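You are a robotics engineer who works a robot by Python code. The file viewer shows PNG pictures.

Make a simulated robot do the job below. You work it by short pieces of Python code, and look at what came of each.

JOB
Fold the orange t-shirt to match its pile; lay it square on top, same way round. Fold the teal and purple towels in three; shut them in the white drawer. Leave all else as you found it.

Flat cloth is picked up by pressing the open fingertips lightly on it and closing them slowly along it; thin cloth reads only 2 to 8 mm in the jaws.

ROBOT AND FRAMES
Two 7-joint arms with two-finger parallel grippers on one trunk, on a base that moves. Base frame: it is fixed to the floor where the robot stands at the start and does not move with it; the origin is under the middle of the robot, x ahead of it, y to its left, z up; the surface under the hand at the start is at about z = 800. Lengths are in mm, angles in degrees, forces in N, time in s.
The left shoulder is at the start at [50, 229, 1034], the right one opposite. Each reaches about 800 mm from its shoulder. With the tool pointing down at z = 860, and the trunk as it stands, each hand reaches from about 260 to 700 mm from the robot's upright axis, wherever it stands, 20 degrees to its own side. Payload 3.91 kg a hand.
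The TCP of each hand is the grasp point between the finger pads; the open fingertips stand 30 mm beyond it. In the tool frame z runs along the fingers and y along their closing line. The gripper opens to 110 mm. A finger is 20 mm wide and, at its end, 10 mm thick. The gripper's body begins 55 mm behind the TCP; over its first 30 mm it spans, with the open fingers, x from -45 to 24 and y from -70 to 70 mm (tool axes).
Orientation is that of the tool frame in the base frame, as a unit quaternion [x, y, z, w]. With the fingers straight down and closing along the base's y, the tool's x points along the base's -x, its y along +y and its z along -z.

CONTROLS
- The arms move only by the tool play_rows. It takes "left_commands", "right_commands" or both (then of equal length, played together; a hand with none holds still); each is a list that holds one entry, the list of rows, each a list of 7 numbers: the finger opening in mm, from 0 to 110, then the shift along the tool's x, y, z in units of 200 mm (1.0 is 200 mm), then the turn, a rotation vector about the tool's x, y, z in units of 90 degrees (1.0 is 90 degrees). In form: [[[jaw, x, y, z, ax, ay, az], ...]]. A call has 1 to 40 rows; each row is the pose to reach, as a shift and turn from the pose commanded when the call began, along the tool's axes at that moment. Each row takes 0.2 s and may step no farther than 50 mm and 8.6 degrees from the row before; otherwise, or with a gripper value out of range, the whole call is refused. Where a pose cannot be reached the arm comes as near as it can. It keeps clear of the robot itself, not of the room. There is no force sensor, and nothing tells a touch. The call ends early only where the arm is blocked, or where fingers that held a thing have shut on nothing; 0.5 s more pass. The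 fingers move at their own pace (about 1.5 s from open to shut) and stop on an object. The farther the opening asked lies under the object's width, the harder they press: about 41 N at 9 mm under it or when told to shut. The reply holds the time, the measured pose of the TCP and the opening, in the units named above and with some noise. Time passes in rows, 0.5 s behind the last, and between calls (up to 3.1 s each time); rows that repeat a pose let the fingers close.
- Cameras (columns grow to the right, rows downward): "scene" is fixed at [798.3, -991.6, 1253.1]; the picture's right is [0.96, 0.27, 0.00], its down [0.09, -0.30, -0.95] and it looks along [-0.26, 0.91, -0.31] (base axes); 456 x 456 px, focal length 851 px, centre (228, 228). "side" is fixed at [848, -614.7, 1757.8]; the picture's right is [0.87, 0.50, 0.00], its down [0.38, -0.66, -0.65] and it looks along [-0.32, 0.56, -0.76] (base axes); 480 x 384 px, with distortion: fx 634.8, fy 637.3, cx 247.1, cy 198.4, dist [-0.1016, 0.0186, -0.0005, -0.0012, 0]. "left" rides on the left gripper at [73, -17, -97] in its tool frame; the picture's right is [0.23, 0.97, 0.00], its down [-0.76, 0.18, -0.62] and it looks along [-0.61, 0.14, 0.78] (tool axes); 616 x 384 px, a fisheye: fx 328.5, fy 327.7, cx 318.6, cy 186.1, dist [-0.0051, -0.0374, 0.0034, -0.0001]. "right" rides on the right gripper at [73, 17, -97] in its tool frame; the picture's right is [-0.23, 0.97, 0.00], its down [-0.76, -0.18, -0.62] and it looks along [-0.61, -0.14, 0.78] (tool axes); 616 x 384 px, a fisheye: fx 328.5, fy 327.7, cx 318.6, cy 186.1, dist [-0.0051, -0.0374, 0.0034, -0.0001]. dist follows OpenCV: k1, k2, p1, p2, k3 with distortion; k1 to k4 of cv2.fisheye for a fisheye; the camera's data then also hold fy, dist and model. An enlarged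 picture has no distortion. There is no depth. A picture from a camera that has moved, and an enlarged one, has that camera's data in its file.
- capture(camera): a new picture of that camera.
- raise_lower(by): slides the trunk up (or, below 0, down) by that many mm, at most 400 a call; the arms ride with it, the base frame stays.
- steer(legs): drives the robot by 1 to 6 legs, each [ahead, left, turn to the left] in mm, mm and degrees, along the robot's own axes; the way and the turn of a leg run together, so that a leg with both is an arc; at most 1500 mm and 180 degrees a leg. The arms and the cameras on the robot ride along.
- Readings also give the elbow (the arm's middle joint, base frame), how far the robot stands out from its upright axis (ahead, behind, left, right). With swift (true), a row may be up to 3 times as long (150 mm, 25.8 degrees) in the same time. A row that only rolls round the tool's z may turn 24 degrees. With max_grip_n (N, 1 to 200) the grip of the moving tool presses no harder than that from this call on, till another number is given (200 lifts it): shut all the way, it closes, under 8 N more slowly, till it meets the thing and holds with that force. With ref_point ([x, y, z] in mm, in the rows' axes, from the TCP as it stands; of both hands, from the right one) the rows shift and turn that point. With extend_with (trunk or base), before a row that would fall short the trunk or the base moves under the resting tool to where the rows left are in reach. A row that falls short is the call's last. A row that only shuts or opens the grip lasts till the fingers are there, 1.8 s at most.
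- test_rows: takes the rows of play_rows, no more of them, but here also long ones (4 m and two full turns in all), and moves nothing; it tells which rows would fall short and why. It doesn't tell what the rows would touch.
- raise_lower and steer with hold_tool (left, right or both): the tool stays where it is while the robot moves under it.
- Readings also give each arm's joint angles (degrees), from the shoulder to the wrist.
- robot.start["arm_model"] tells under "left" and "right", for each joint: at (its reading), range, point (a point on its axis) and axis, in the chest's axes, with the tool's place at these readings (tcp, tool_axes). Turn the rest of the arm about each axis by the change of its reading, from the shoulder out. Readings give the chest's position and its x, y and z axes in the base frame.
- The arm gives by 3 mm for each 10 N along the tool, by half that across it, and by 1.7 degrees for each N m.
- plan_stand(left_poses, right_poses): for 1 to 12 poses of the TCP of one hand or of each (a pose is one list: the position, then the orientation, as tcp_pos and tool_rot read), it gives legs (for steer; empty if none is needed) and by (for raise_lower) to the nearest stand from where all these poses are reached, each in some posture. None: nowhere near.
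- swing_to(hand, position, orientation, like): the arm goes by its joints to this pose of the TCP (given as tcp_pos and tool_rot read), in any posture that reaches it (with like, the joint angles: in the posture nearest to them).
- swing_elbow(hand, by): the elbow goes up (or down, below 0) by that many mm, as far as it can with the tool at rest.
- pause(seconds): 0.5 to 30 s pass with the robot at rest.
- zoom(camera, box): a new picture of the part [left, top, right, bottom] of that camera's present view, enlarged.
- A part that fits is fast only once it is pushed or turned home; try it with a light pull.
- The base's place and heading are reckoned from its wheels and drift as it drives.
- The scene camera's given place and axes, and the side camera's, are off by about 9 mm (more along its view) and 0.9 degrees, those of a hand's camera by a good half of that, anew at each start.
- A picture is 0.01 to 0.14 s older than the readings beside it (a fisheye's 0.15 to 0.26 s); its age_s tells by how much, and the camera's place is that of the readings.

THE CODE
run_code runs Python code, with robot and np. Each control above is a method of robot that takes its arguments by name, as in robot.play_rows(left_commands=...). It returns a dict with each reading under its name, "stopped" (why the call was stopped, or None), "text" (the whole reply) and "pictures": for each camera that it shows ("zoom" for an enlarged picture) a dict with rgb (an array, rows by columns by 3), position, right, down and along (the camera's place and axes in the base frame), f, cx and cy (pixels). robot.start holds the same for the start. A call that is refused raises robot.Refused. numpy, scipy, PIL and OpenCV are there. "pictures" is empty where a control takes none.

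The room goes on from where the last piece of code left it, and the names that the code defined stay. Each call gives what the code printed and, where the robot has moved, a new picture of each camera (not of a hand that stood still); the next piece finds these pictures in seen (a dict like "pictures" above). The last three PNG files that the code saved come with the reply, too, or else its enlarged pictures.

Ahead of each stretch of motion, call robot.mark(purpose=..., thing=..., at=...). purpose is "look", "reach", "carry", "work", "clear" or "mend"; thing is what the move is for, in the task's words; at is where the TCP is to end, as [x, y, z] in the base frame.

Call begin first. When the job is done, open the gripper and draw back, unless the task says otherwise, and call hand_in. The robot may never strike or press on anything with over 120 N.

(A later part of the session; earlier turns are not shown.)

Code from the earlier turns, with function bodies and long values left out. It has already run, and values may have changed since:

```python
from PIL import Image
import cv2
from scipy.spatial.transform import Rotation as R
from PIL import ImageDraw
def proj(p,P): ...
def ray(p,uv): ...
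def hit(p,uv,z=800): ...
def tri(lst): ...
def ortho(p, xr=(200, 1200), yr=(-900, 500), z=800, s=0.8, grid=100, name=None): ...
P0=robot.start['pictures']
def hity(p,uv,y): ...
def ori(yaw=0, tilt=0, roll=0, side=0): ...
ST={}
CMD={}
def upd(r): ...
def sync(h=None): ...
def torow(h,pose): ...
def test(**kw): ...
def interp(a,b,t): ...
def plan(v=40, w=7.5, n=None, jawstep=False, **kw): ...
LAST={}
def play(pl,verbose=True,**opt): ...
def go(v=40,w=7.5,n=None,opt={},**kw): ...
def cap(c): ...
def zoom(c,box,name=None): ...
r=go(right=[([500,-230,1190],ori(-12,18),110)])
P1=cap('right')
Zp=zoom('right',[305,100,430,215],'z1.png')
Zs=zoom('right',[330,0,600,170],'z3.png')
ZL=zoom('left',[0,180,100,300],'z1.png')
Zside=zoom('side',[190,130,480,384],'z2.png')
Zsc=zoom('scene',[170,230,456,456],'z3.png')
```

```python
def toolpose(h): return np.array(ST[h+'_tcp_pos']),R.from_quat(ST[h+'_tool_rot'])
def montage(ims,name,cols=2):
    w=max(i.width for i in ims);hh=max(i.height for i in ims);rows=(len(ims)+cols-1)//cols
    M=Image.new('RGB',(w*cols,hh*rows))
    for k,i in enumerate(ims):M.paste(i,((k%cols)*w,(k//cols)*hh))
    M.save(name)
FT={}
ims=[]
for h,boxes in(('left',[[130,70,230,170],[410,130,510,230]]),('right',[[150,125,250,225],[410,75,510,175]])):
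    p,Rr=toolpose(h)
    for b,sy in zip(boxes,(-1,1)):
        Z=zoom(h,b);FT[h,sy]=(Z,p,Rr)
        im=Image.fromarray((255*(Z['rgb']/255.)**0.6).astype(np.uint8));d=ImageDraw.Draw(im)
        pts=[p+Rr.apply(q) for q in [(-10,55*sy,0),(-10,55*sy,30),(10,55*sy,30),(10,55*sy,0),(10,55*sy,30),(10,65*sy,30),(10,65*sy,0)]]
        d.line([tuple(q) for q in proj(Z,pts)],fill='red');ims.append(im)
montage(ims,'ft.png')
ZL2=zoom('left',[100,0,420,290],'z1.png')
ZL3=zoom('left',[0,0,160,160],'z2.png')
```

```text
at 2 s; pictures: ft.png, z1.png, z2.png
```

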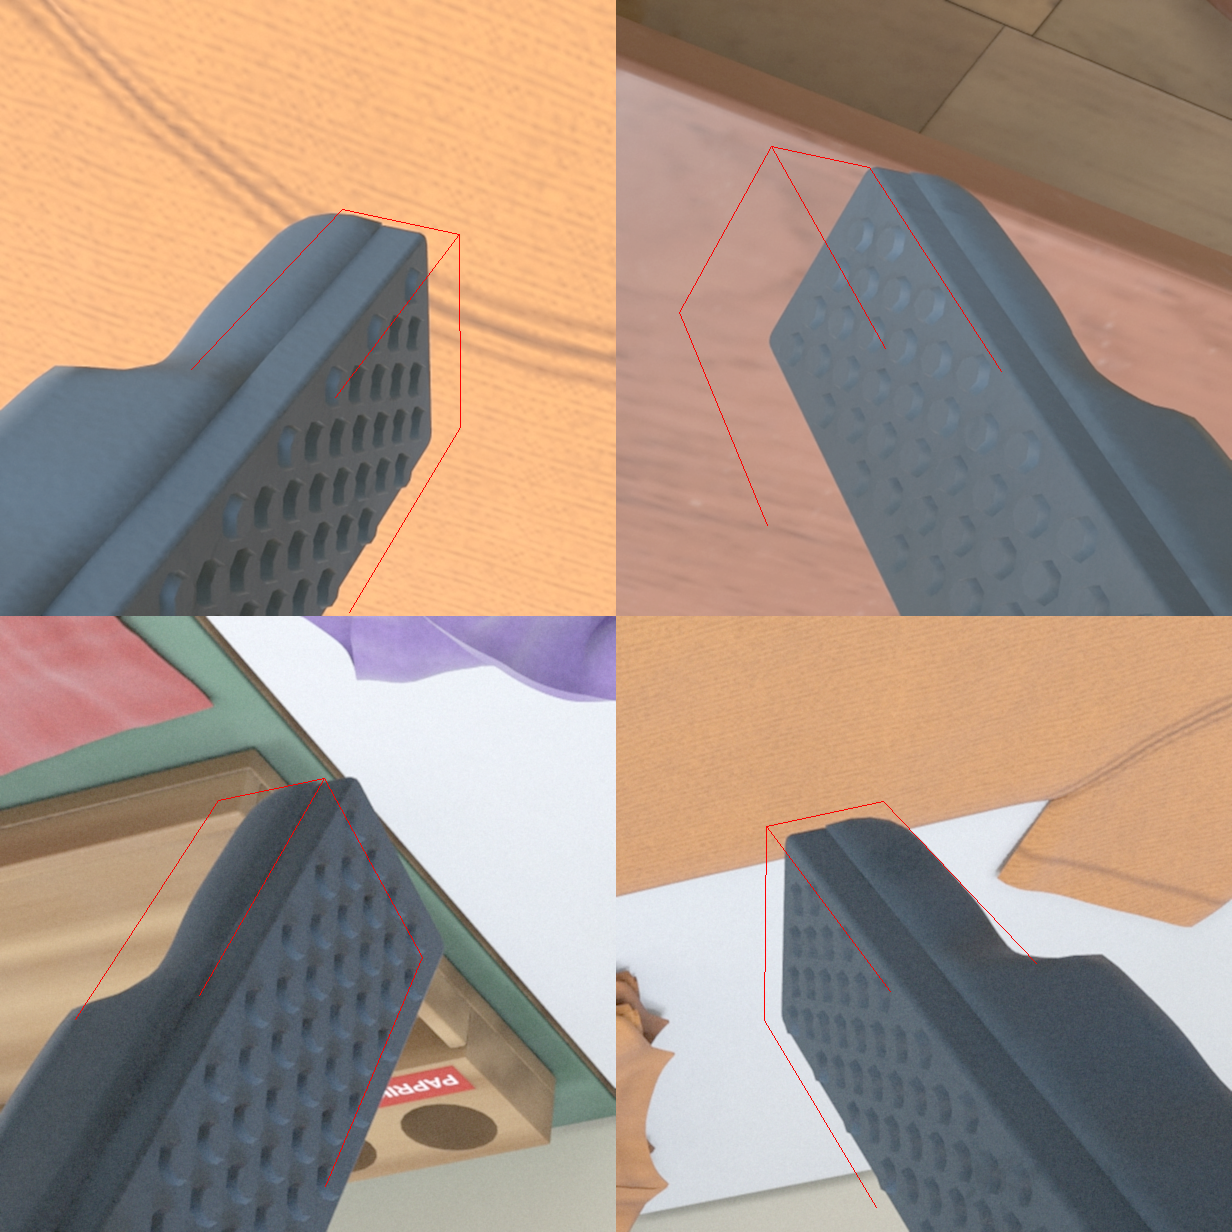

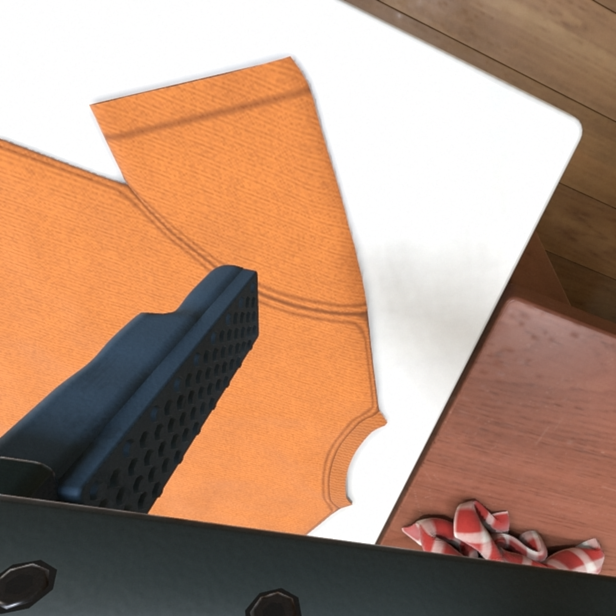

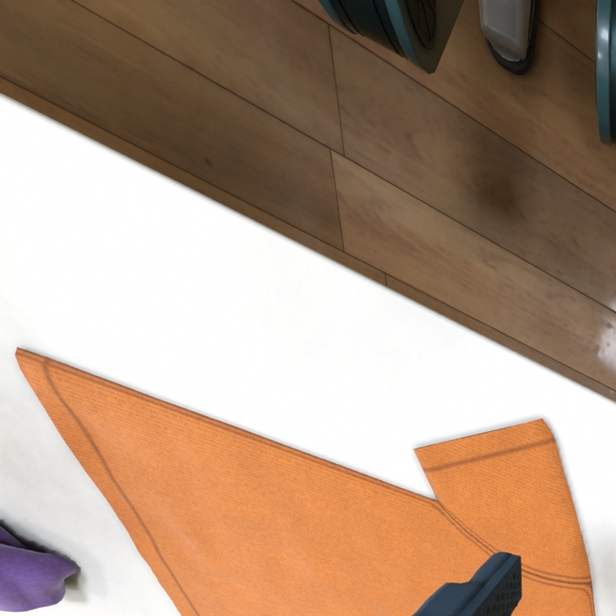

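```python
from scipy.optimize import least_squares
CAL={c:np.zeros(6) for c in('left','right','side','scene')}
def fix(p,c,x=None):
    x=CAL[c] if x is None else x
    M=np.stack([p['right'],p['down'],p['along']],1);U_,_,V_=np.linalg.svd(M);M=U_@V_
    q=dict(p);q['position']=np.asarray(p['position'])+M@x[:3]
    M2=M@R.from_rotvec(x[3:6],degrees=True).as_matrix();q['right'],q['down'],q['along']=M2.T
    return q
tipobs=[('left',-1,1,(427,235)),('left',-1,-1,(432,438)),('left',1,1,(256,166)),('left',1,-1,(152,341)),
        ('right',-1,1,(355,161)),('right',-1,-1,(444,331)),('right',1,1,(171,219)),('right',1,-1,(166,402))]
obs=[]
def add(c,p,sig,**k):
    for n_,uv in k.items(): obs.append((c,p,n_,np.array(uv,float),sig))
add('side',Zside,1.5,ncT=(153,92),ncB=(147,156),nA=(175,162),nH=(41,305),nN=(329,117),fN=(402,157),fA=(416,312),fcB=(437,338),TL=(199,24.5))
add('scene',Zsc,1.5,ncT=(103,173),ncB=(120,220),nA=(164,222),nH=(25,356),nN=(353,169),TL=(136,126.5))
add('right',Zs,1.5,nA=(308,70),fH=(41,444),fcB=(203,424),fcT=(256,438),fN=(414,286),nN=(483,168))
add('right',Zp,3,fH=(274,140),pNR=(55,305),pFR=(130,505),pear=(128,398))
add('left',ZL,3,fH=(243,185),pNR=(10,224),pFR=(138,368),pear=(112,300))
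add('left',ZL2,1.5,ncT=(292,57),ncB=(90,105),nA=(127,183),nN=(387,422),fN=(351,504),TL=(587,123))
add('left',ZL3,1.5,nH=(17,348))
add('right',P0['right'],1.0,nH=(330,166),ncT=(578,102),ncB=(519,137),TR=(74,108))
names=sorted({o[2] for o in obs});cams=['left','right','side','scene']
X0=[]
for n_ in names:
    o=[q for q in obs if q[2]==n_][0];X0.append(hit(o[1],o[3],835 if n_[0]=='p' else 800))
def res(x):
    cal={c:x[6*i:6*i+6] for i,c in enumerate(cams)};g=x[24:28];X=dict(zip(names,x[28:].reshape(-1,3)));r=[]
    for c in cams:
        s=(3,3,3,.35,.35,.35) if c in('left','right') else (6,6,10,.6,.6,.6)
        r+=list(cal[c]/s)
    r+=[(g[0]-10)/1,(g[1]-55)/1,(g[2]-30)/1,(g[3]-800)/15]
    for h,sy,sx,uv in tipobs:
        Z,p,Rr=FT[h,sy];r+=list((proj(fix(Z,h,cal[h]),p+Rr.apply([sx*g[0],sy*g[1],g[2]]))-uv)/5)
    for c,p,n_,uv,sig in obs: r+=list((proj(fix(p,c,cal[c]),X[n_])-uv)/(sig*1.5))
    for n_ in names:
        if n_[0]=='T': r.append((X[n_][2]-g[3])/0.5)
        elif n_[0]!='p': r.append((X[n_][2]-g[3]-3)/1.5)
    return np.array(r)
sol=least_squares(res,np.r_[np.zeros(24),10,55,30,800,np.ravel(X0)],loss='soft_l1')
x=sol.x;print('cost',sol.cost,len(sol.fun),'g',x[24:28].round(1))
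for i,c in enumerate(cams): CAL[c]=x[6*i:6*i+6];print(c,CAL[c].round(2))
PT=dict(zip(names,x[28:].reshape(-1,3)))
for n_ in names: print(n_,PT[n_].round(1))
print(np.abs(sol.fun).max(), np.round(sol.fun[28:44],1))
e=PT['TL']-PT['TR'];print('table yaw',np.degrees(np.arctan2(-e[0],e[1])),np.linalg.norm(e))
```

```text
cost 23.026520598365874 136 g [  9.7  56.2  29.7 797. ]
left [-3.260e+00 -2.880e+00  1.144e+01 -3.000e-02  1.000e-02  3.300e-01]
right [-3.33  5.49 -3.84  1.7   0.45 -0.58]
side [ -2.46   0.73 -13.29  -0.02  -0.33   0.22]
scene [-4.99 -1.48 -9.66  0.6   0.08  0.25]
TL [476.3 291.3 796.9]
TR [ 346.7 -521.1  797. ]
fA [895.1  -7.1 800. ]
fH [ 851.3 -266.6  800.1]
fN [812.2 198.2 800.1]
fcB [925.4 -27.3 800.1]
fcT [999.1  52.8 800. ]
nA [561.8  47.2 799.3]
nH [ 520.4 -208.9  799.6]
nN [705.8 216.1 799.8]
ncB [524.2  38.1 800.4]
ncT [481.4 138.7 800.9]
pFR [1038.6 -407.2  829.2]
pNR [ 878.8 -379.1  824.8]
pear [ 955.8 -375.4  825.4]
4.850385025243245 [ 0.  -0.1 -0.   0.1 -0.2  0.1  0.1 -0.4  0.3 -0.6 -0.2  0.1 -0.1  0.2
  0.1  0.4]
table yaw -9.068426389399832 822.610060196989
at 2 s; pictures: none, as the robot has not moved
```

```python
k=44
for c,p,n_,uv,sig in obs:
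    print(c,n_,sol.fun[k:k+2].round(1),end=' | ');k+=2
print()
print(sol.fun[:28].round(1))
Zs2=zoom('right',[330,0,600,170])
a=cv2.cvtColor(Zs['rgb'],cv2.COLOR_RGB2GRAY).astype(np.float32);b=cv2.cvtColor(Zs2['rgb'],cv2.COLOR_RGB2GRAY).astype(np.float32)
print(cv2.phaseCorrelate(a[:400],b[:400]),Zs['position'],Zs2['position'],Zs['along'],Zs2['along'])
ZR4=zoom('right',[0,0,200,120],'z1.png')
ZR5=zoom('right',[400,0,616,100],'z2.png')
ZR6=zoom('right',[200,0,420,60],'z3.png')
```

```text
side ncT [-0. -0.] | side ncB [-0.5 -0.1] | side nA [0.  0.4] | side nH [-0.1 -0. ] | side nN [ 0.2 -0.1] | side fN [0.4 0.1] | side fA [-0.  0.] | side fcB [0.  0.2] | side TL [-0.1 -0.3] | scene ncT [-0.2  0.4] | scene ncB [-0.2 -0. ] | scene nA [ 0.3 -0.1] | scene nH [-0.7  0.1] | scene nN [ 0.4 -0. ] | scene TL [ 0.3 -0.4] | right nA [ 0.  -1.9] | right fH [-0.2  0. ] | right fcB [ 0.1 -0.2] | right fcT [0. 0.] | right fN [-0.1 -0.5] | right nN [ 0.  -0.7] | right fH [-0.2 -0.5] | right pNR [0.1 0.2] | right pFR [0.3 0.5] | right pear [0.1 0.1] | left fH [0.1 1.1] | left pNR [-0.  -0.3] | left pFR [-0.1 -1.1] | left pear [-0.  -0.2] | left ncT [ 0.4 -0.1] | left ncB [ 0.5 -0.2] | left nA [-0.6  1. ] | left nN [-0.5  0.2] | left fN [-0.1  0.1] | left TL [-0.1 -0.1] | left nH [ 0.1 -0.1] | right nH [0.3 1.5] | right ncT [-1.3  0.6] | right ncB [-0.8  1.2] | right TR [ 0. -0.] | 
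[-1.1 -1.   3.8 -0.1  0.   0.9 -1.1  1.8 -1.3  4.9  1.3 -1.6 -0.4  0.1
 -1.3 -0.  -0.6  0.4 -0.8 -0.2 -1.   1.   0.1  0.4 -0.3  1.2 -0.3 -0.2]
((0.48908815469178535, -0.01327099467920334), 0.97242388671875) [ 407.4 -191.6 1259.5] [ 407.4 -191.6 1259.5] [ 0.7697 -0.3119 -0.5569] [ 0.7697 -0.3119 -0.5569]
at 2 s; pictures: z1.png, z2.png, z3.png
```

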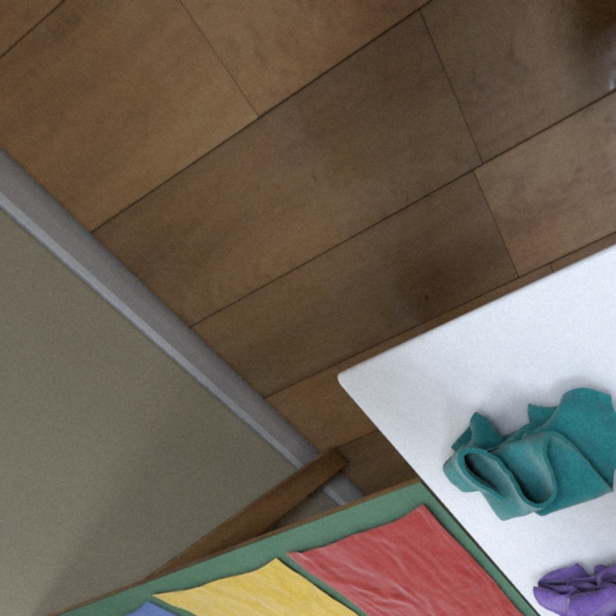

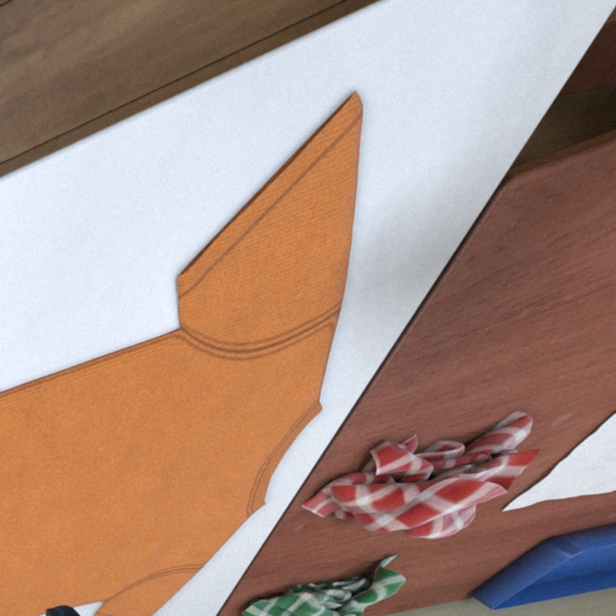

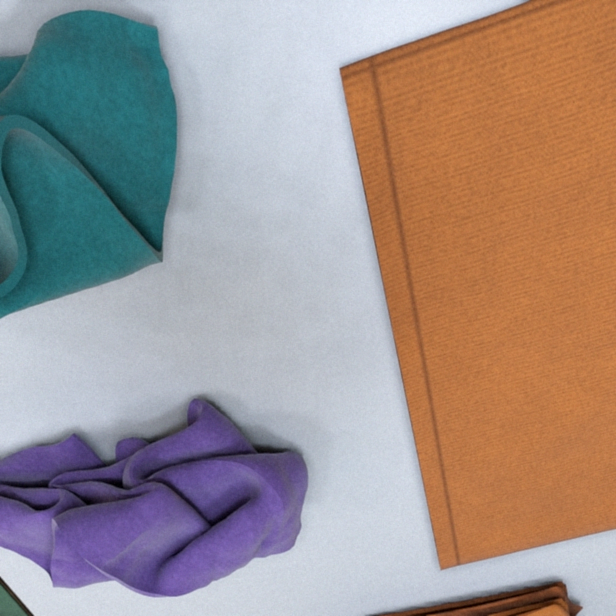

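```python
r=robot.pause(seconds=0.5);upd(r);print(ST['right_tcp_pos'],ST['right_tool_rot'],ST['time_s'])
Zs2=zoom('right',[330,0,600,170])
b=cv2.cvtColor(Zs2['rgb'],cv2.COLOR_RGB2GRAY).astype(np.float32)
print(cv2.phaseCorrelate(a[:400],b[:400]),Zs['position'],Zs2['position'],Zs['along'],Zs2['along'])
```

```text
[499.9, -229.6, 1190.0] [0.103, 0.982, -0.018, 0.156] 2.2
((-0.09202528083318384, -0.36458411506586685), 0.10735394079589844) [ 407.4 -191.6 1259.5] [ 407.2 -191.6 1259. ] [ 0.7697 -0.3119 -0.5569] [ 0.7707 -0.312  -0.5555]
at 2 s; pictures: scene, side, 028_zoom.png
```

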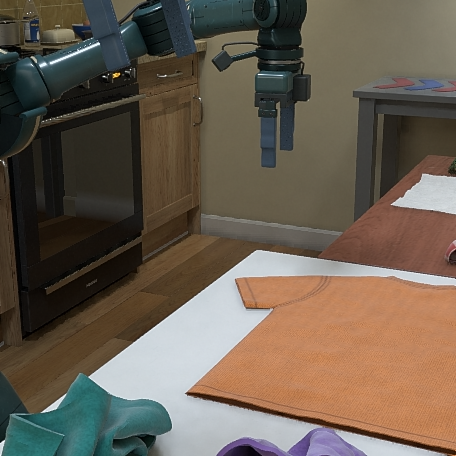

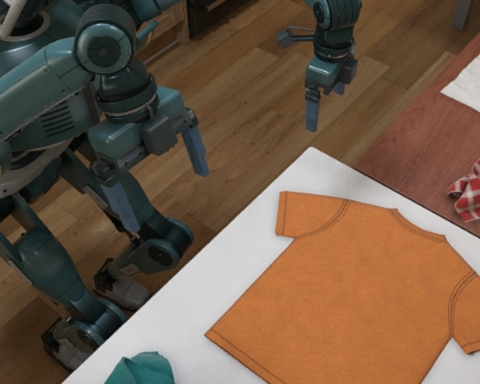

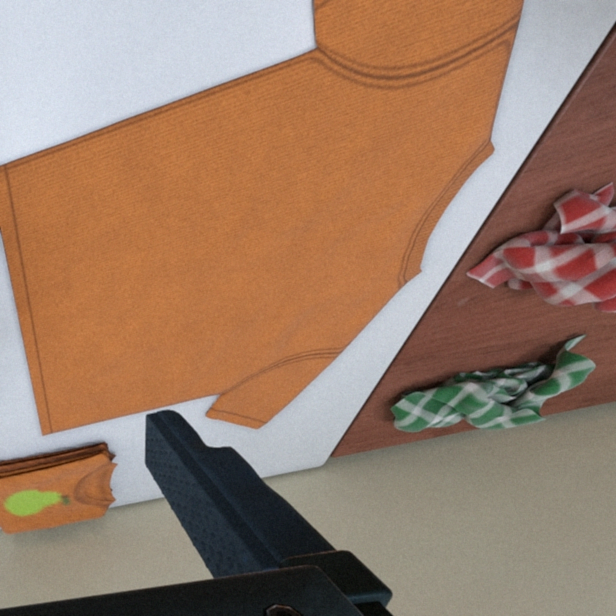

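```python
Zp=zoom('right',[305,95,430,210],'z1.png')
ZR4=zoom('right',[0,0,200,120]);ZR5=zoom('right',[400,0,616,100]);ZR6=zoom('right',[200,0,420,60]);ZR7=zoom('right',[150,100,350,250])
montage([Image.fromarray(q['rgb']) for q in(ZR4,ZR5,ZR6,ZR7)],'z2.png')
```

```text
at 2 s; pictures: z1.png, z2.png
```

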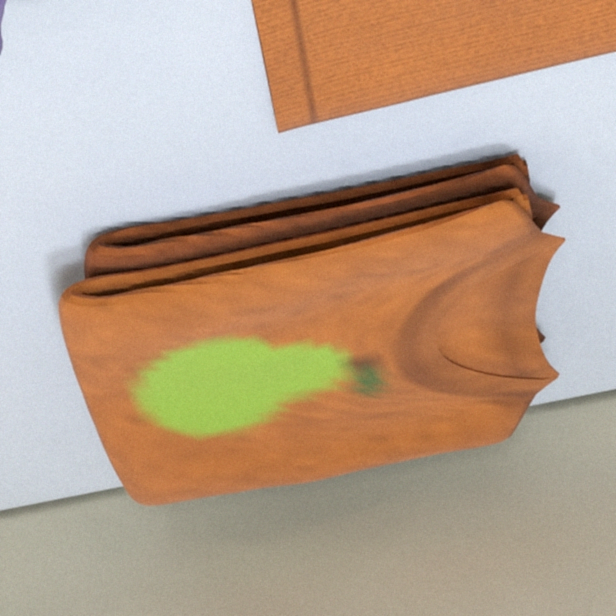

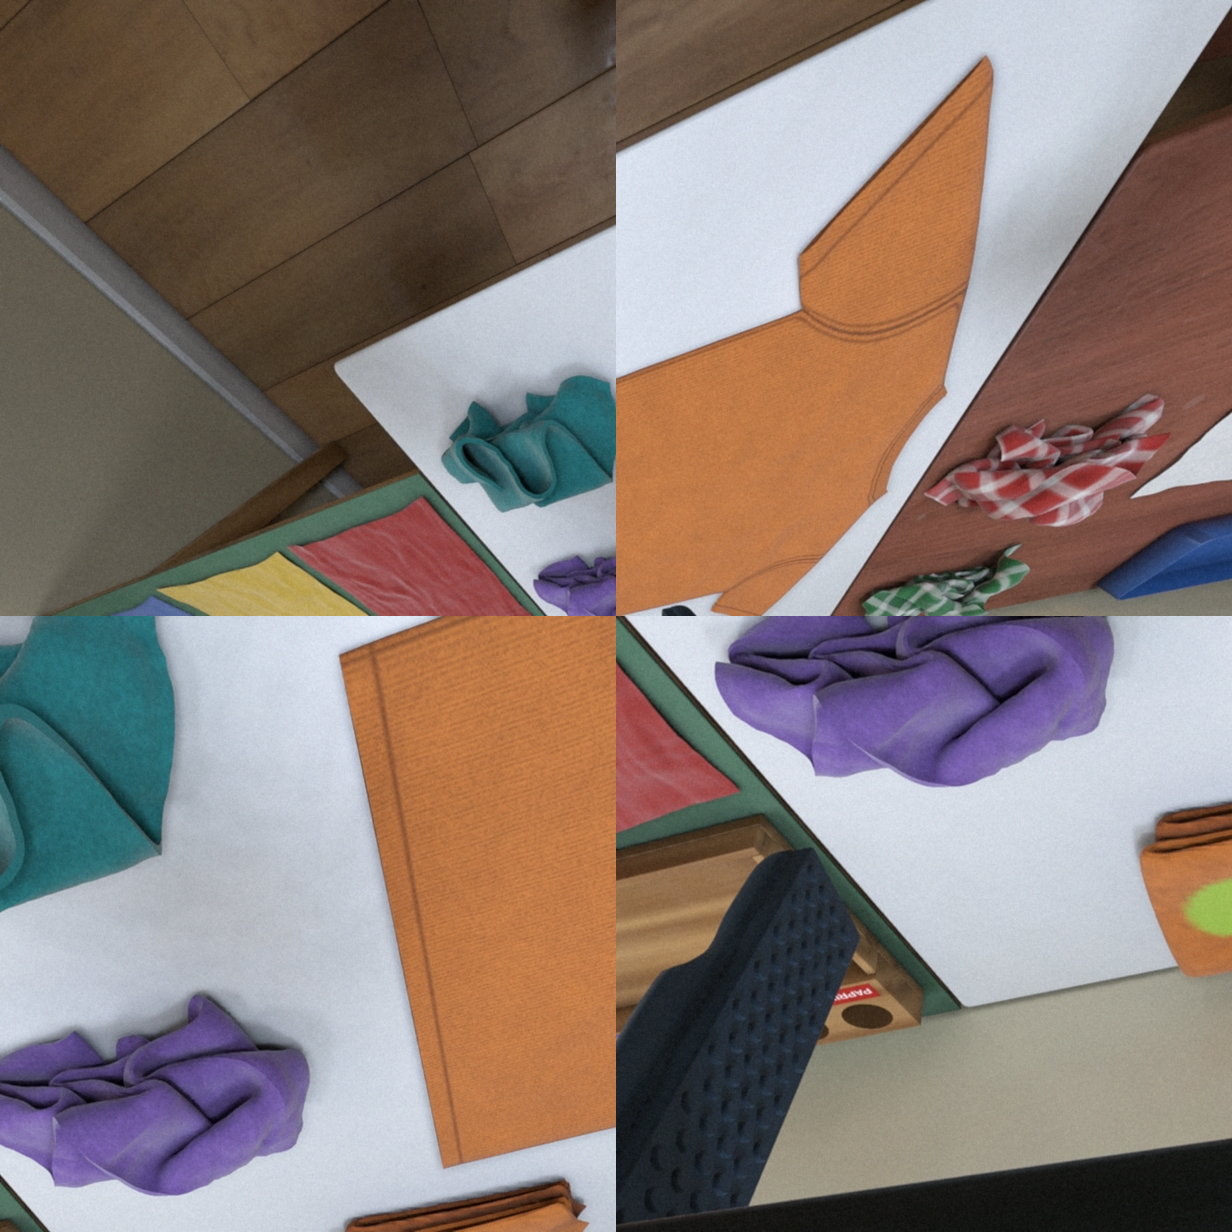

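```python
obs[:]=[o for o in obs if not(o[0]=='right' and o[1] is not P0['right'])]
add('right',Zs2,1.5,nA=(315,48),fH=(43,435),fcB=(206,414),fcT=(259,429),fN=(422,271),nN=(494,150),fA=(219,395),TBL=(324,465))
add('right',Zp,3,fH=(279,132),pNR=(59,298),pFR=(135,500),pear=(132,392))
add('right',ZR4,1.5,TR=(333,364))
add('right',ZR5,1.5,ncT=(371,55),ncB=(184,257),nA=(186,309),nN=(330,392),fN=(272,493))
add('right',ZR6,1.5,nH=(340,39),fH=(444,552))
add('right',ZR7,1.5,TBR=(347,392))
names=sorted({o[2] for o in obs});X0=[]
for n_ in names:
    o=[q for q in obs if q[2]==n_][0];X0.append(hit(o[1],o[3],835 if n_[0]=='p' else 800))
sol=least_squares(res,np.r_[np.zeros(24),10,55,30,800,np.ravel(X0)],loss='soft_l1')
x=sol.x;print('cost',sol.cost,len(sol.fun),'g',x[24:28].round(1))
for i,c in enumerate(cams): CAL[c]=x[6*i:6*i+6];print(c,CAL[c].round(2))
PT=dict(zip(names,x[28:].reshape(-1,3)))
e=PT['TL']-PT['TR'];TY=np.degrees(np.arctan2(-e[0],e[1]));print('table yaw',TY,np.linalg.norm(e))
TF={'o':np.array([PT['TR'][0],PT['TR'][1],0.]),'yaw':TY}
def T2B(q): return TF['o']+R.from_euler('z',TF['yaw'],degrees=True).apply(np.asarray(q,float))
def B2T(p): return R.from_euler('z',-TF['yaw'],degrees=True).apply(np.asarray(p,float)-TF['o'])
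for n_ in names: print(n_,PT[n_].round(1),B2T(PT[n_]).round(1))
zt=PT['pear'][2];Zpf=fix(Zp,'right')
for n_,uv in dict(NR=(59,298),FR=(135,500),NL=(515,200),FL=(510,440),neckN=(565,238),neckF=(559,375)).items(): print('pile top',n_,B2T(hit(Zpf,uv,zt)).round(0))
for n_,uv in dict(NR=(92,236),NL=(520,153)).items(): print('pile foot',n_,B2T(hit(Zpf,uv,x[27]+2)).round(0))
print('robot',B2T([0,0,0]))
k=44
for c,p,n_,uv,sig in obs:
    if np.abs(sol.fun[k:k+2]).max()>0.9: print(c,n_,sol.fun[k:k+2].round(1),end=' | ')
    k+=2
def orthoT(p,ur=(-50,750),vr=(-50,900),z=800,s=1.2,grid=50,name=None,gamma=1):
    us=np.arange(ur[1],ur[0],-1/s);vs=np.arange(vr[1],vr[0],-1/s)
    Vg,Ug=np.meshgrid(vs,us);P=T2B(np.stack([Ug,Vg,np.full_like(Ug,z)],-1).reshape(-1,3)).reshape(*Ug.shape,3)
    uv=proj(p,P).astype(np.float32)
    a=cv2.remap(np.ascontiguousarray(p['rgb']),uv[...,0],uv[...,1],cv2.INTER_CUBIC)
    if gamma!=1:a=(255*(a/255.)**gamma).astype(np.uint8)
    im=Image.fromarray(a)
    if grid:
        d=ImageDraw.Draw(im,'RGBA')
        for x_ in range(int(np.ceil(ur[0]/grid))*grid,int(ur[1])+1,grid):
            r=(ur[1]-x_)*s;d.line([(0,r),(im.width,r)],fill=(0,200,255,80));d.text((2,r+1),str(x_),fill=(255,0,0,255))
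        for y_ in range(int(np.ceil(vr[0]/grid))*grid,int(vr[1])+1,grid):
            c=(vr[1]-y_)*s;d.line([(c,0),(c,im.height)],fill=(0,200,255,80));d.text((c+2,2),str(y_),fill=(255,0,0,255))
    if name: im.save(name)
    return im
orthoT(Zpf,(450,750),(150,500),z=zt,s=2.5,name='o.png')
```

```text
cost 17.01350083706224 160 g [  9.7  56.1  29.8 798.9]
left [-3.06 -2.62 11.7   0.11 -0.05  0.18]
right [-3.43  2.38 -4.    0.58  0.49 -0.37]
side [-2.73  1.48 -7.33  0.05 -0.35 -0.02]
scene [-3.48 -0.41 -4.55  0.71 -0.02  0.11]
table yaw -8.877675966207631 819.9919186559955
TBL [1159.3  180.5  798.9] [692.2 817.2 798.9]
TBR [1027.5 -628.3  798.9] [686.8  -2.2 798.9]
TL [475.8 290.  798.8] [ -0.  820.  798.8]
TR [ 349.2 -520.1  798.9] [  0.    0.  798.9]
fA [892.3  -6.6 801.9] [457.3 591.2 801.9]
fH [ 847.  -262.1  802.2] [452.  331.8 802.2]
fN [808.1 199.2 802.1] [342.4 781.5 802.1]
fcB [922.3 -24.7 801.8] [489.8 577.9 801.8]
fcT [995.6  55.3 801.9] [549.9 668.3 801.9]
nA [560.9  47.7 800.9] [121.5 593.7 800.9]
nH [ 521.9 -210.   801.5] [122.7 333.1 801.5]
nN [703.2 216.2 801.5] [236.1 782.2 801.5]
ncB [524.6  38.1 802.5] [ 87.2 578.6 802.5]
ncT [481.7 138.2 802.9] [ 29.3 670.9 802.9]
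pFR [1033.7 -401.8  831.5] [658.1 222.5 831.5]
pNR [ 874.  -373.9  826.9] [496.  225.5 826.9]
pear [ 951.1 -370.5  827.5] [571.6 240.8 827.5]
pile top NR [494. 225. 827.]
pile top FR [662. 221. 827.]
pile top NL [497. 420. 827.]
pile top FL [675. 415. 827.]
pile top neckN [528. 441. 827.]
pile top neckF [627. 439. 827.]
pile foot NR [489. 244. 801.]
pile foot NL [499. 428. 801.]
robot [-425.30135487  460.00896503    0.        ]
left pNR [-0. -1.] | left pFR [-0.1 -1.4] | right ncT [-0.8 -1.1] | right nH [ 1.2 -0.3] |
at 2 s; pictures: o.png
```

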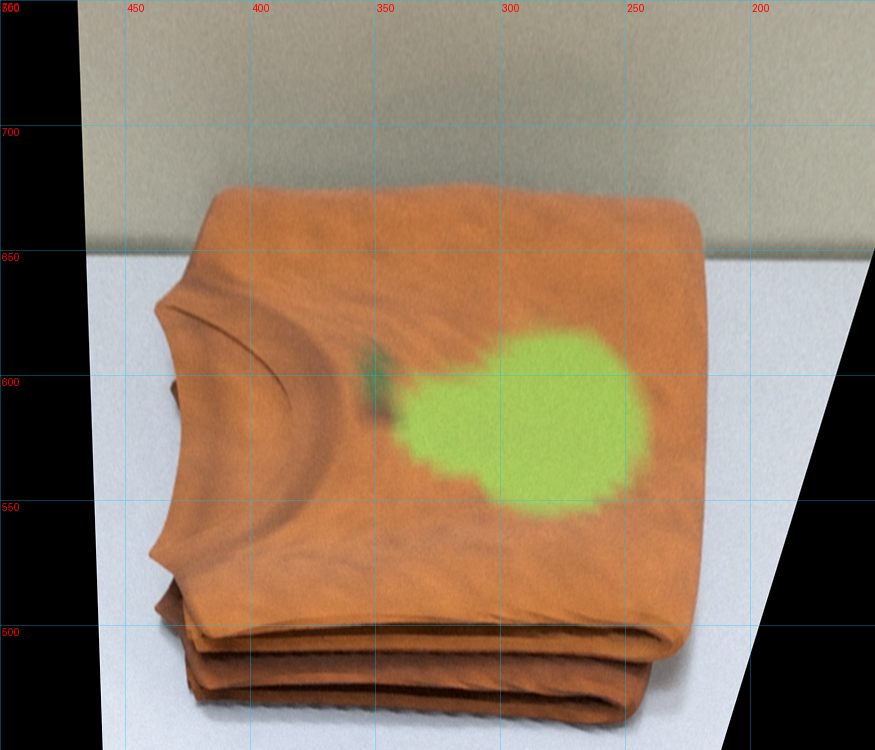

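```python
ZT=799.0
def oT(yaw=0,tilt=0,roll=0,side=0): return R.from_euler('z',TF['yaw'],degrees=True)*ori(yaw,tilt,roll,side)
def tp(u,v,h,Rr,j):
    # pose from the fingertips' middle at (u,v), h above the table
    return (T2B([u,v,ZT+h])-Rr.apply([0,0,30]),Rr,j)
def emu(stand,dz,poses):
    # poses as they'd be relative to the robot at stand (u,v,heading rel. table), trunk dz higher than now
    o=T2B([stand[0],stand[1],0]);hd=TF['yaw']+stand[2]
    x0,y0,h0=ST['robot x, y, heading'];Q=R.from_euler('z',h0-hd,degrees=True)
    return [(np.array([x0,y0,-dz])+Q.apply(p-o),Q*Rr,j) for p,Rr,j in poses]
Rp=[tp(148,348,40,oT(roll=-90),40),tp(148,348,0,oT(roll=-90),40),tp(40,348,10,oT(roll=-90),0),tp(75,348,35,oT(roll=-90,tilt=-15),0),tp(110,348,12,oT(roll=-90,tilt=-35),0)]
Lp=[tp(80,639,40,oT(roll=-58),40),tp(80,639,0,oT(roll=-58),40),tp(-28,639,10,oT(roll=-58),0),tp(75,639,95,oT(roll=-90,tilt=-10),0),tp(180,639,12,oT(roll=-122,tilt=-25),0)]
for dz in (0,100):
  for st in [(-330,500,0)]:
    print(dz,st,'R',test(right=emu(st,dz,Rp)));print('   L',test(left=emu(st,dz,Lp)))
Rf=[tp(301,348,40,oT(roll=-90),40),tp(301,348,0,oT(roll=-90),40),tp(215,348,12,oT(roll=-90,tilt=35),0)]
Lf=[tp(372,639,40,oT(roll=-122),40),tp(372,639,0,oT(roll=-122),40),tp(250,639,100,oT(roll=-90,tilt=15),0),tp(140,639,15,oT(roll=-58,tilt=30),0)]
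for dz in (0,100):
  for st in [(-230,500,0)]:
    print(dz,st,'R',test(right=emu(st,dz,Rf)));print('   L',test(left=emu(st,dz,Lf)))
```

```text
0 (-330, 500, 0) R every row is in reach
   L every row is in reach
100 (-330, 500, 0) R every row is in reach
   L every row is in reach
0 (-230, 500, 0) R every row is in reach
   L every row is in reach
100 (-230, 500, 0) R every row is in reach
   L every row is in reach
at 2 s; pictures: scene, side
```

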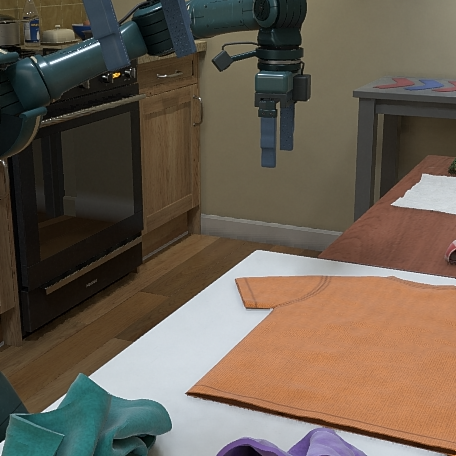

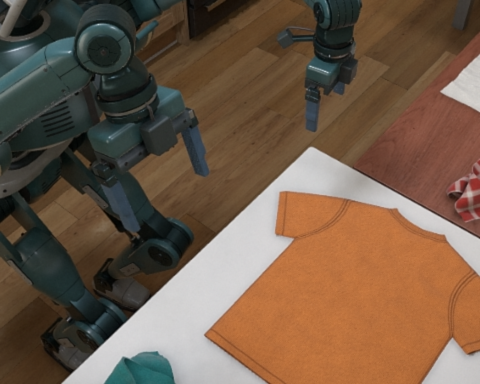

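```python
TW={}
TW['teal1']=fix(zoom('right',[115,0,265,50]),'right');TW['purple1']=fix(zoom('right',[170,45,315,140]),'right')
def robotT():
    x0,y0,h0=ST['robot x, y, heading'];q=B2T([x0,y0,0]);return np.array([q[0],q[1],h0-TF['yaw']])
def drive_to(u,v,hd,**kw):
    c=robotT();dh=hd-c[2];d=R.from_euler('z',-(c[2]+dh/2),degrees=True).apply([u-c[0],v-c[1],0])
    k=1 if abs(dh)<1e-3 else np.radians(dh/2)/np.sin(np.radians(dh/2))
    r=robot.steer(legs=[[float(d[0]*k),float(d[1]*k),float(dh)]],**kw);upd(r);sync();LAST['r']=r
    print('drive',r['stopped'],robotT().round(1),'t',ST['time_s']);return r
def lift(by,**kw):
    r=robot.raise_lower(by=by,**kw);upd(r);sync();print('trunk',r['stopped'],ST['chest position']);return r
robot.mark(purpose='reach',thing='orange t-shirt, near side',at=list(tp(148,348,0,oT(roll=-90),40)[0]))
lift(120)
drive_to(-330,500,0)
go(v=45,right=[tp(148,348,45,oT(roll=-90),40),None],left=[tp(80,639,45,oT(roll=-58),40),None],n=[None,2])
```

```text
trunk None [0.2, -0.1, 1155.6]
drive None [-3.303e+02  5.017e+02 -1.000e-01] t 5.7
right tcp [548.2, -198.7, 873.6] err [-0.9  0.4 -0.4] 0.4 open 40.2 J [98.1, 31.8, -118.1, 94.5, -84.2, 66.0, -30.3] elb [359.9, -398.8, 1183.9]
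left tcp [525.8, 98.8, 874.5] err [-1.1 -0.1  0.5] 0.3 open 39.9 J [94.1, 37.9, -112.2, 110.9, 85.9, -70.5, 14.9] elb [468.2, 376.2, 1166.0]
t 8.4 chest [102.0, 24.2, 1155.4]
at 8 s; pictures: scene, right, left, side, 044_zoom.png, 045_zoom.png
```

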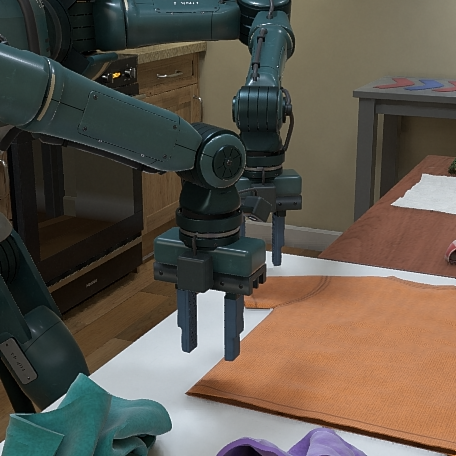

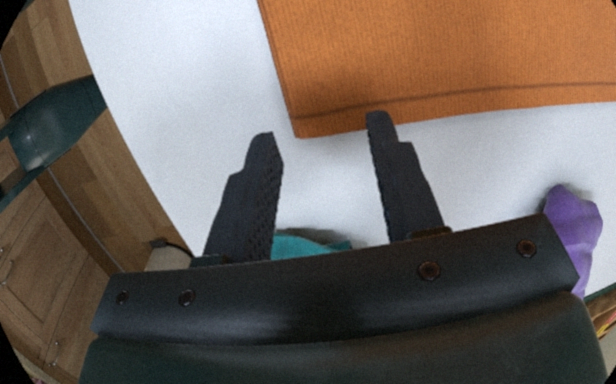

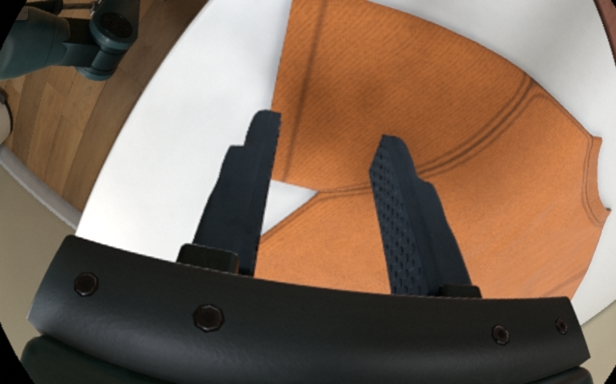

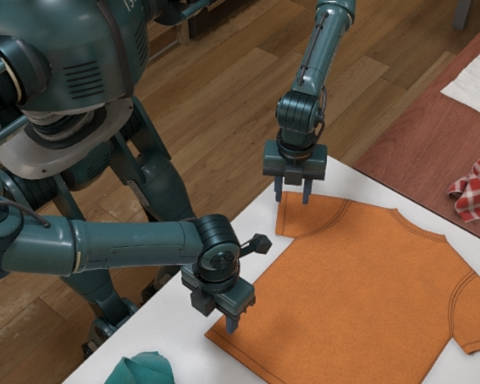

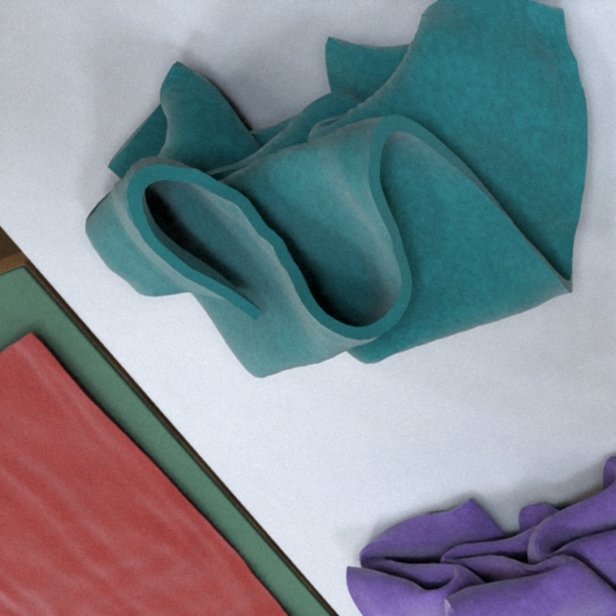

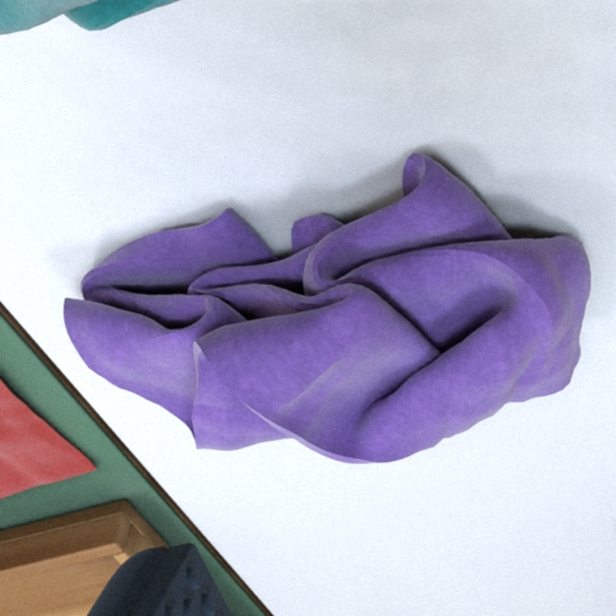

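```python
def look(c): return fix(cap(c),c)
def zl(c,box,name=None): return fix(zoom(c,box,name),c)
def drawT(im,ur,vr,s,pts,col='lime',close=False):
    d=ImageDraw.Draw(im);q=[((vr[1]-p[1])*s,(ur[1]-p[0])*s) for p in pts]
    if close:q.append(q[0])
    d.line(q,fill=col)
def foot(im,ur,vr,s,pose,col='lime'):
    p,Rr,j=pose
    for sy in(-1,1):
        drawT(im,ur,vr,s,[B2T(p+Rr.apply([a,sy*(j/2+b),30])) for a,b in((-10,0),(10,0),(10,10),(-10,10))],col,True)
ims=[]
for h,ur,vr in(('right',(60,240),(290,470)),('left',(0,180),(550,730))):
    p=zl(h,[200,0,480,240]);im=orthoT(p,ur,vr,z=802,s=3.4,grid=20);foot(im,ur,vr,3.4,CMD[h]);ims.append(im)
montage(ims,'o.png')
```

```text
at 8 s; pictures: o.png
```

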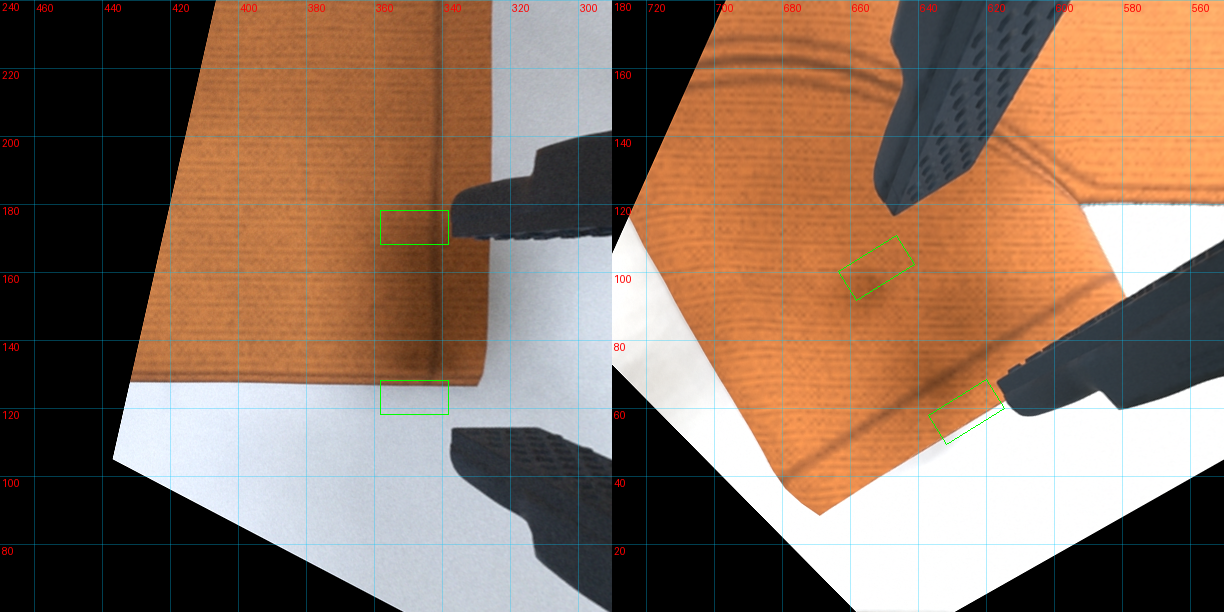

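```python
def tipT(h):
    p,Rr=toolpose(h);q=B2T(p+Rr.apply([0,0,30]));q[2]-=ZT;return q.round(1)
go(v=[20,4],right=[tp(152,345,6,oT(roll=-90),40),tp(152,345,-1,oT(roll=-90),40)],left=[tp(79,638,6,oT(roll=-58),40),tp(79,638,-1,oT(roll=-58),40)])
print(tipT('right'),tipT('left'))
zoom('scene',[160,330,280,430],'z1.png');zoom('side',[250,170,340,250],'z2.png')
```

```text
right tcp [552.5, -202.5, 830.6] err [-0.1  0.2  2.6] 0.2 open 40.2 J [93.2, 30.1, -119.7, 90.4, -87.0, 61.9, -31.4] elb [367.0, -392.1, 1161.1]
left tcp [525.4, 97.7, 832.8] err [-0.3 -0.3  4.8] 0.2 open 39.9 J [89.8, 36.0, -115.0, 107.9, 81.7, -66.1, 15.6] elb [471.9, 367.0, 1146.0]
t 9.4 chest [101.3, 24.3, 1155.4]
[151.7 345.2   1.6] [ 78.7 637.6   3.8]
at 9 s; pictures: scene, right, left, side, z1.png, z2.png
```

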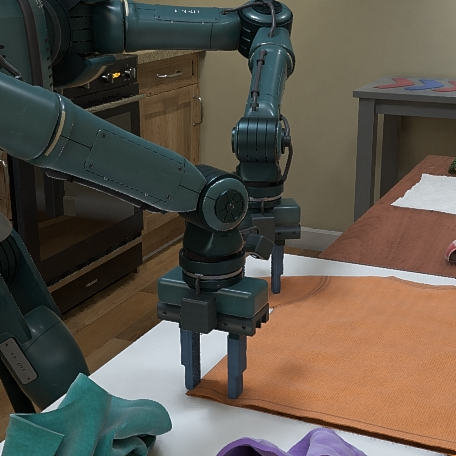

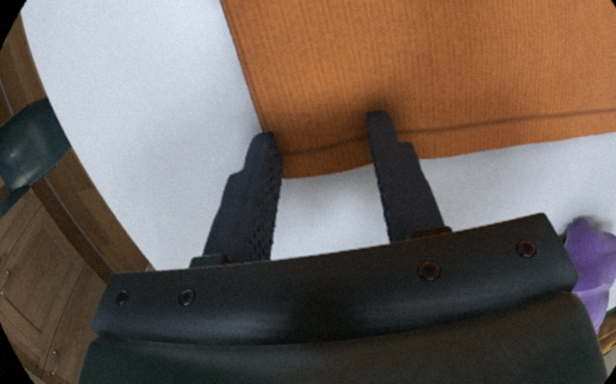

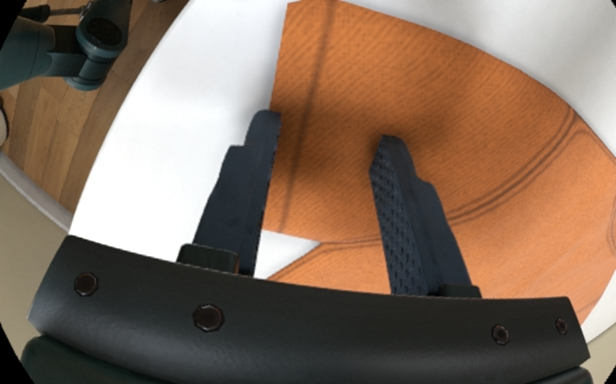

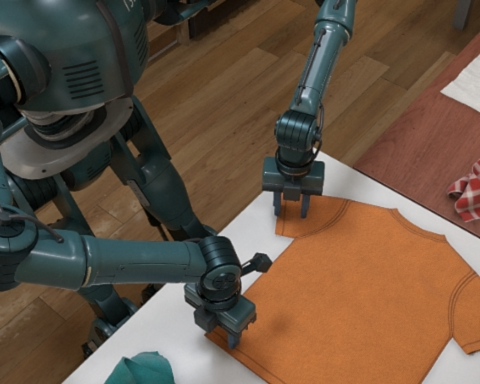

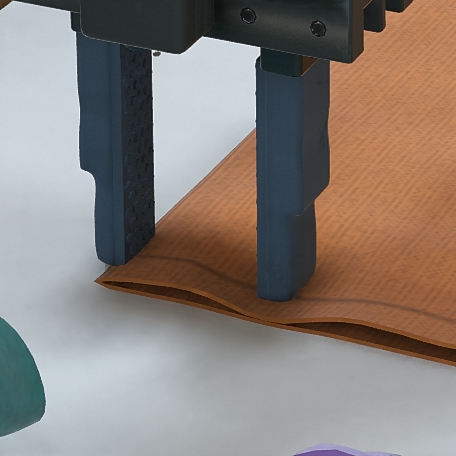

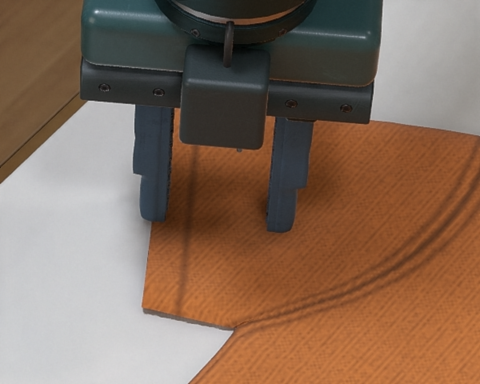

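```python
go(right=[tp(152,345,-0.3,oT(roll=-90),40),tp(152,345,-0.3,oT(roll=-90),0),None],left=[tp(79,638,1.8,oT(roll=-58),40),tp(79,638,1.8,oT(roll=-58),0),None],n=[1,8,1])
print(tipT('right'),tipT('left'))
zoom('scene',[160,330,280,430],'z1.png');zoom('side',[250,170,340,250],'z2.png')
```

```text
right tcp [552.4, -202.1, 830.7] err [-0.2  0.6  2. ] 0.3 open 3.5 J [93.3, 30.2, -119.8, 90.8, -87.4, 61.8, -30.7] elb [367.0, -392.9, 1161.0]
left tcp [525.5, 97.3, 833.2] err [-0.2 -0.7  2.4] 0.4 open 3.5 J [89.8, 36.0, -114.9, 108.2, 81.3, -66.2, 15.9] elb [471.9, 367.0, 1146.0]
t 22.4 chest [101.6, 24.3, 1155.1]
[151.8 345.6   1.7] [ 79.1 637.2   4.2]
at 22 s; pictures: scene, right, left, side, z1.png, z2.png
```

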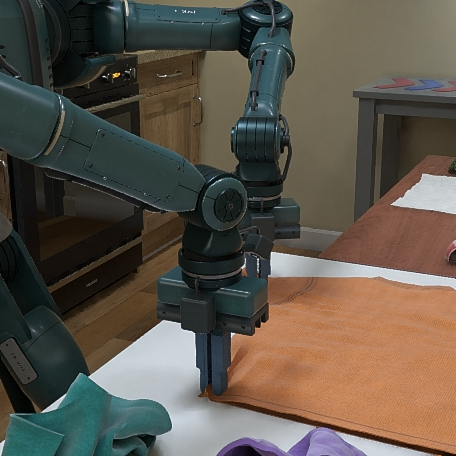

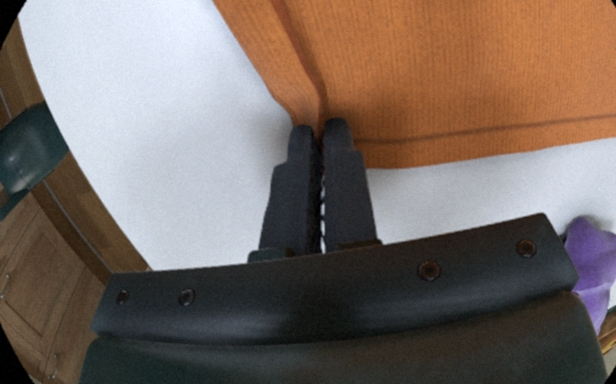

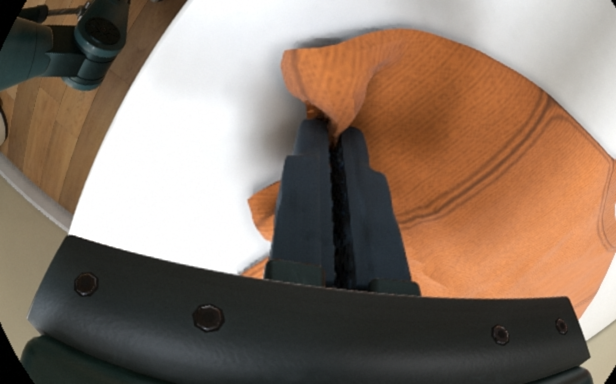

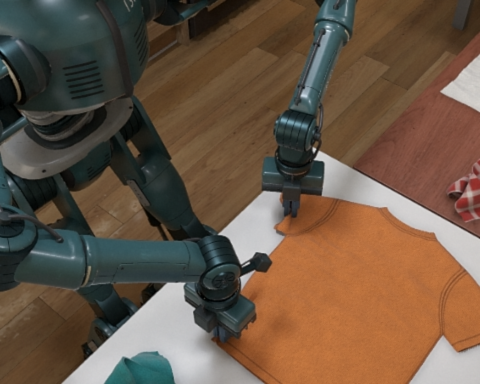

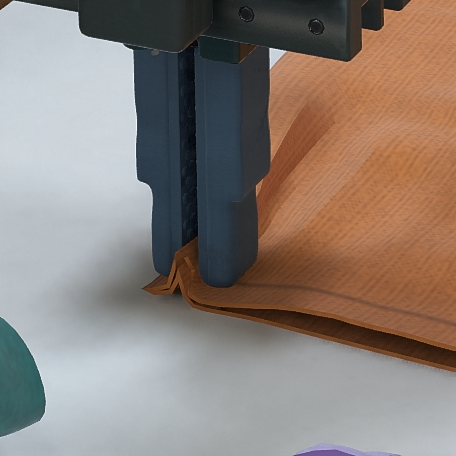

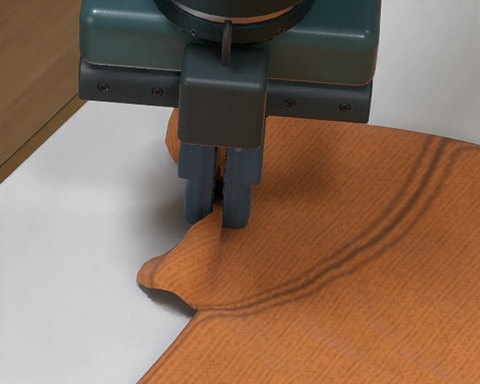

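```python
robot.mark(purpose='work',thing='orange t-shirt: draw it within reach and fold its near side in',at=list(tp(47,345,10,oT(roll=-90),0)[0]))
go(v=[12,22,10],right=[tp(143,345,8,oT(roll=-90),0),tp(55,345,10,oT(roll=-90),0),tp(47,345,10,oT(roll=-90),0)],left=[tp(70,638,10,oT(roll=-58),0),tp(-18,640,12,oT(roll=-60),0),tp(-26,640,12,oT(roll=-60),0)])
S=zl('side',[130,130,480,384]);orthoT(S,(-80,520),(280,850),z=802,s=1.7,name='o.png')
```

```text
right tcp [448.4, -186.3, 839.0] err [-0.5  0.2  0. ] 0.2 open 3.5 J [97.4, 37.4, -124.3, 115.9, -98.1, 60.8, -11.1] elb [340.1, -423.0, 1178.0]
left tcp [421.5, 115.8, 841.6] err [-0.8 -0.4  0.6] 0.2 open 3.5 J [90.2, 40.6, -118.7, 129.9, 71.1, -68.5, 33.0] elb [461.0, 390.1, 1148.1]
t 24.5 chest [102.2, 23.9, 1156.6]
at 25 s; pictures: scene, right, left, side, o.png
```

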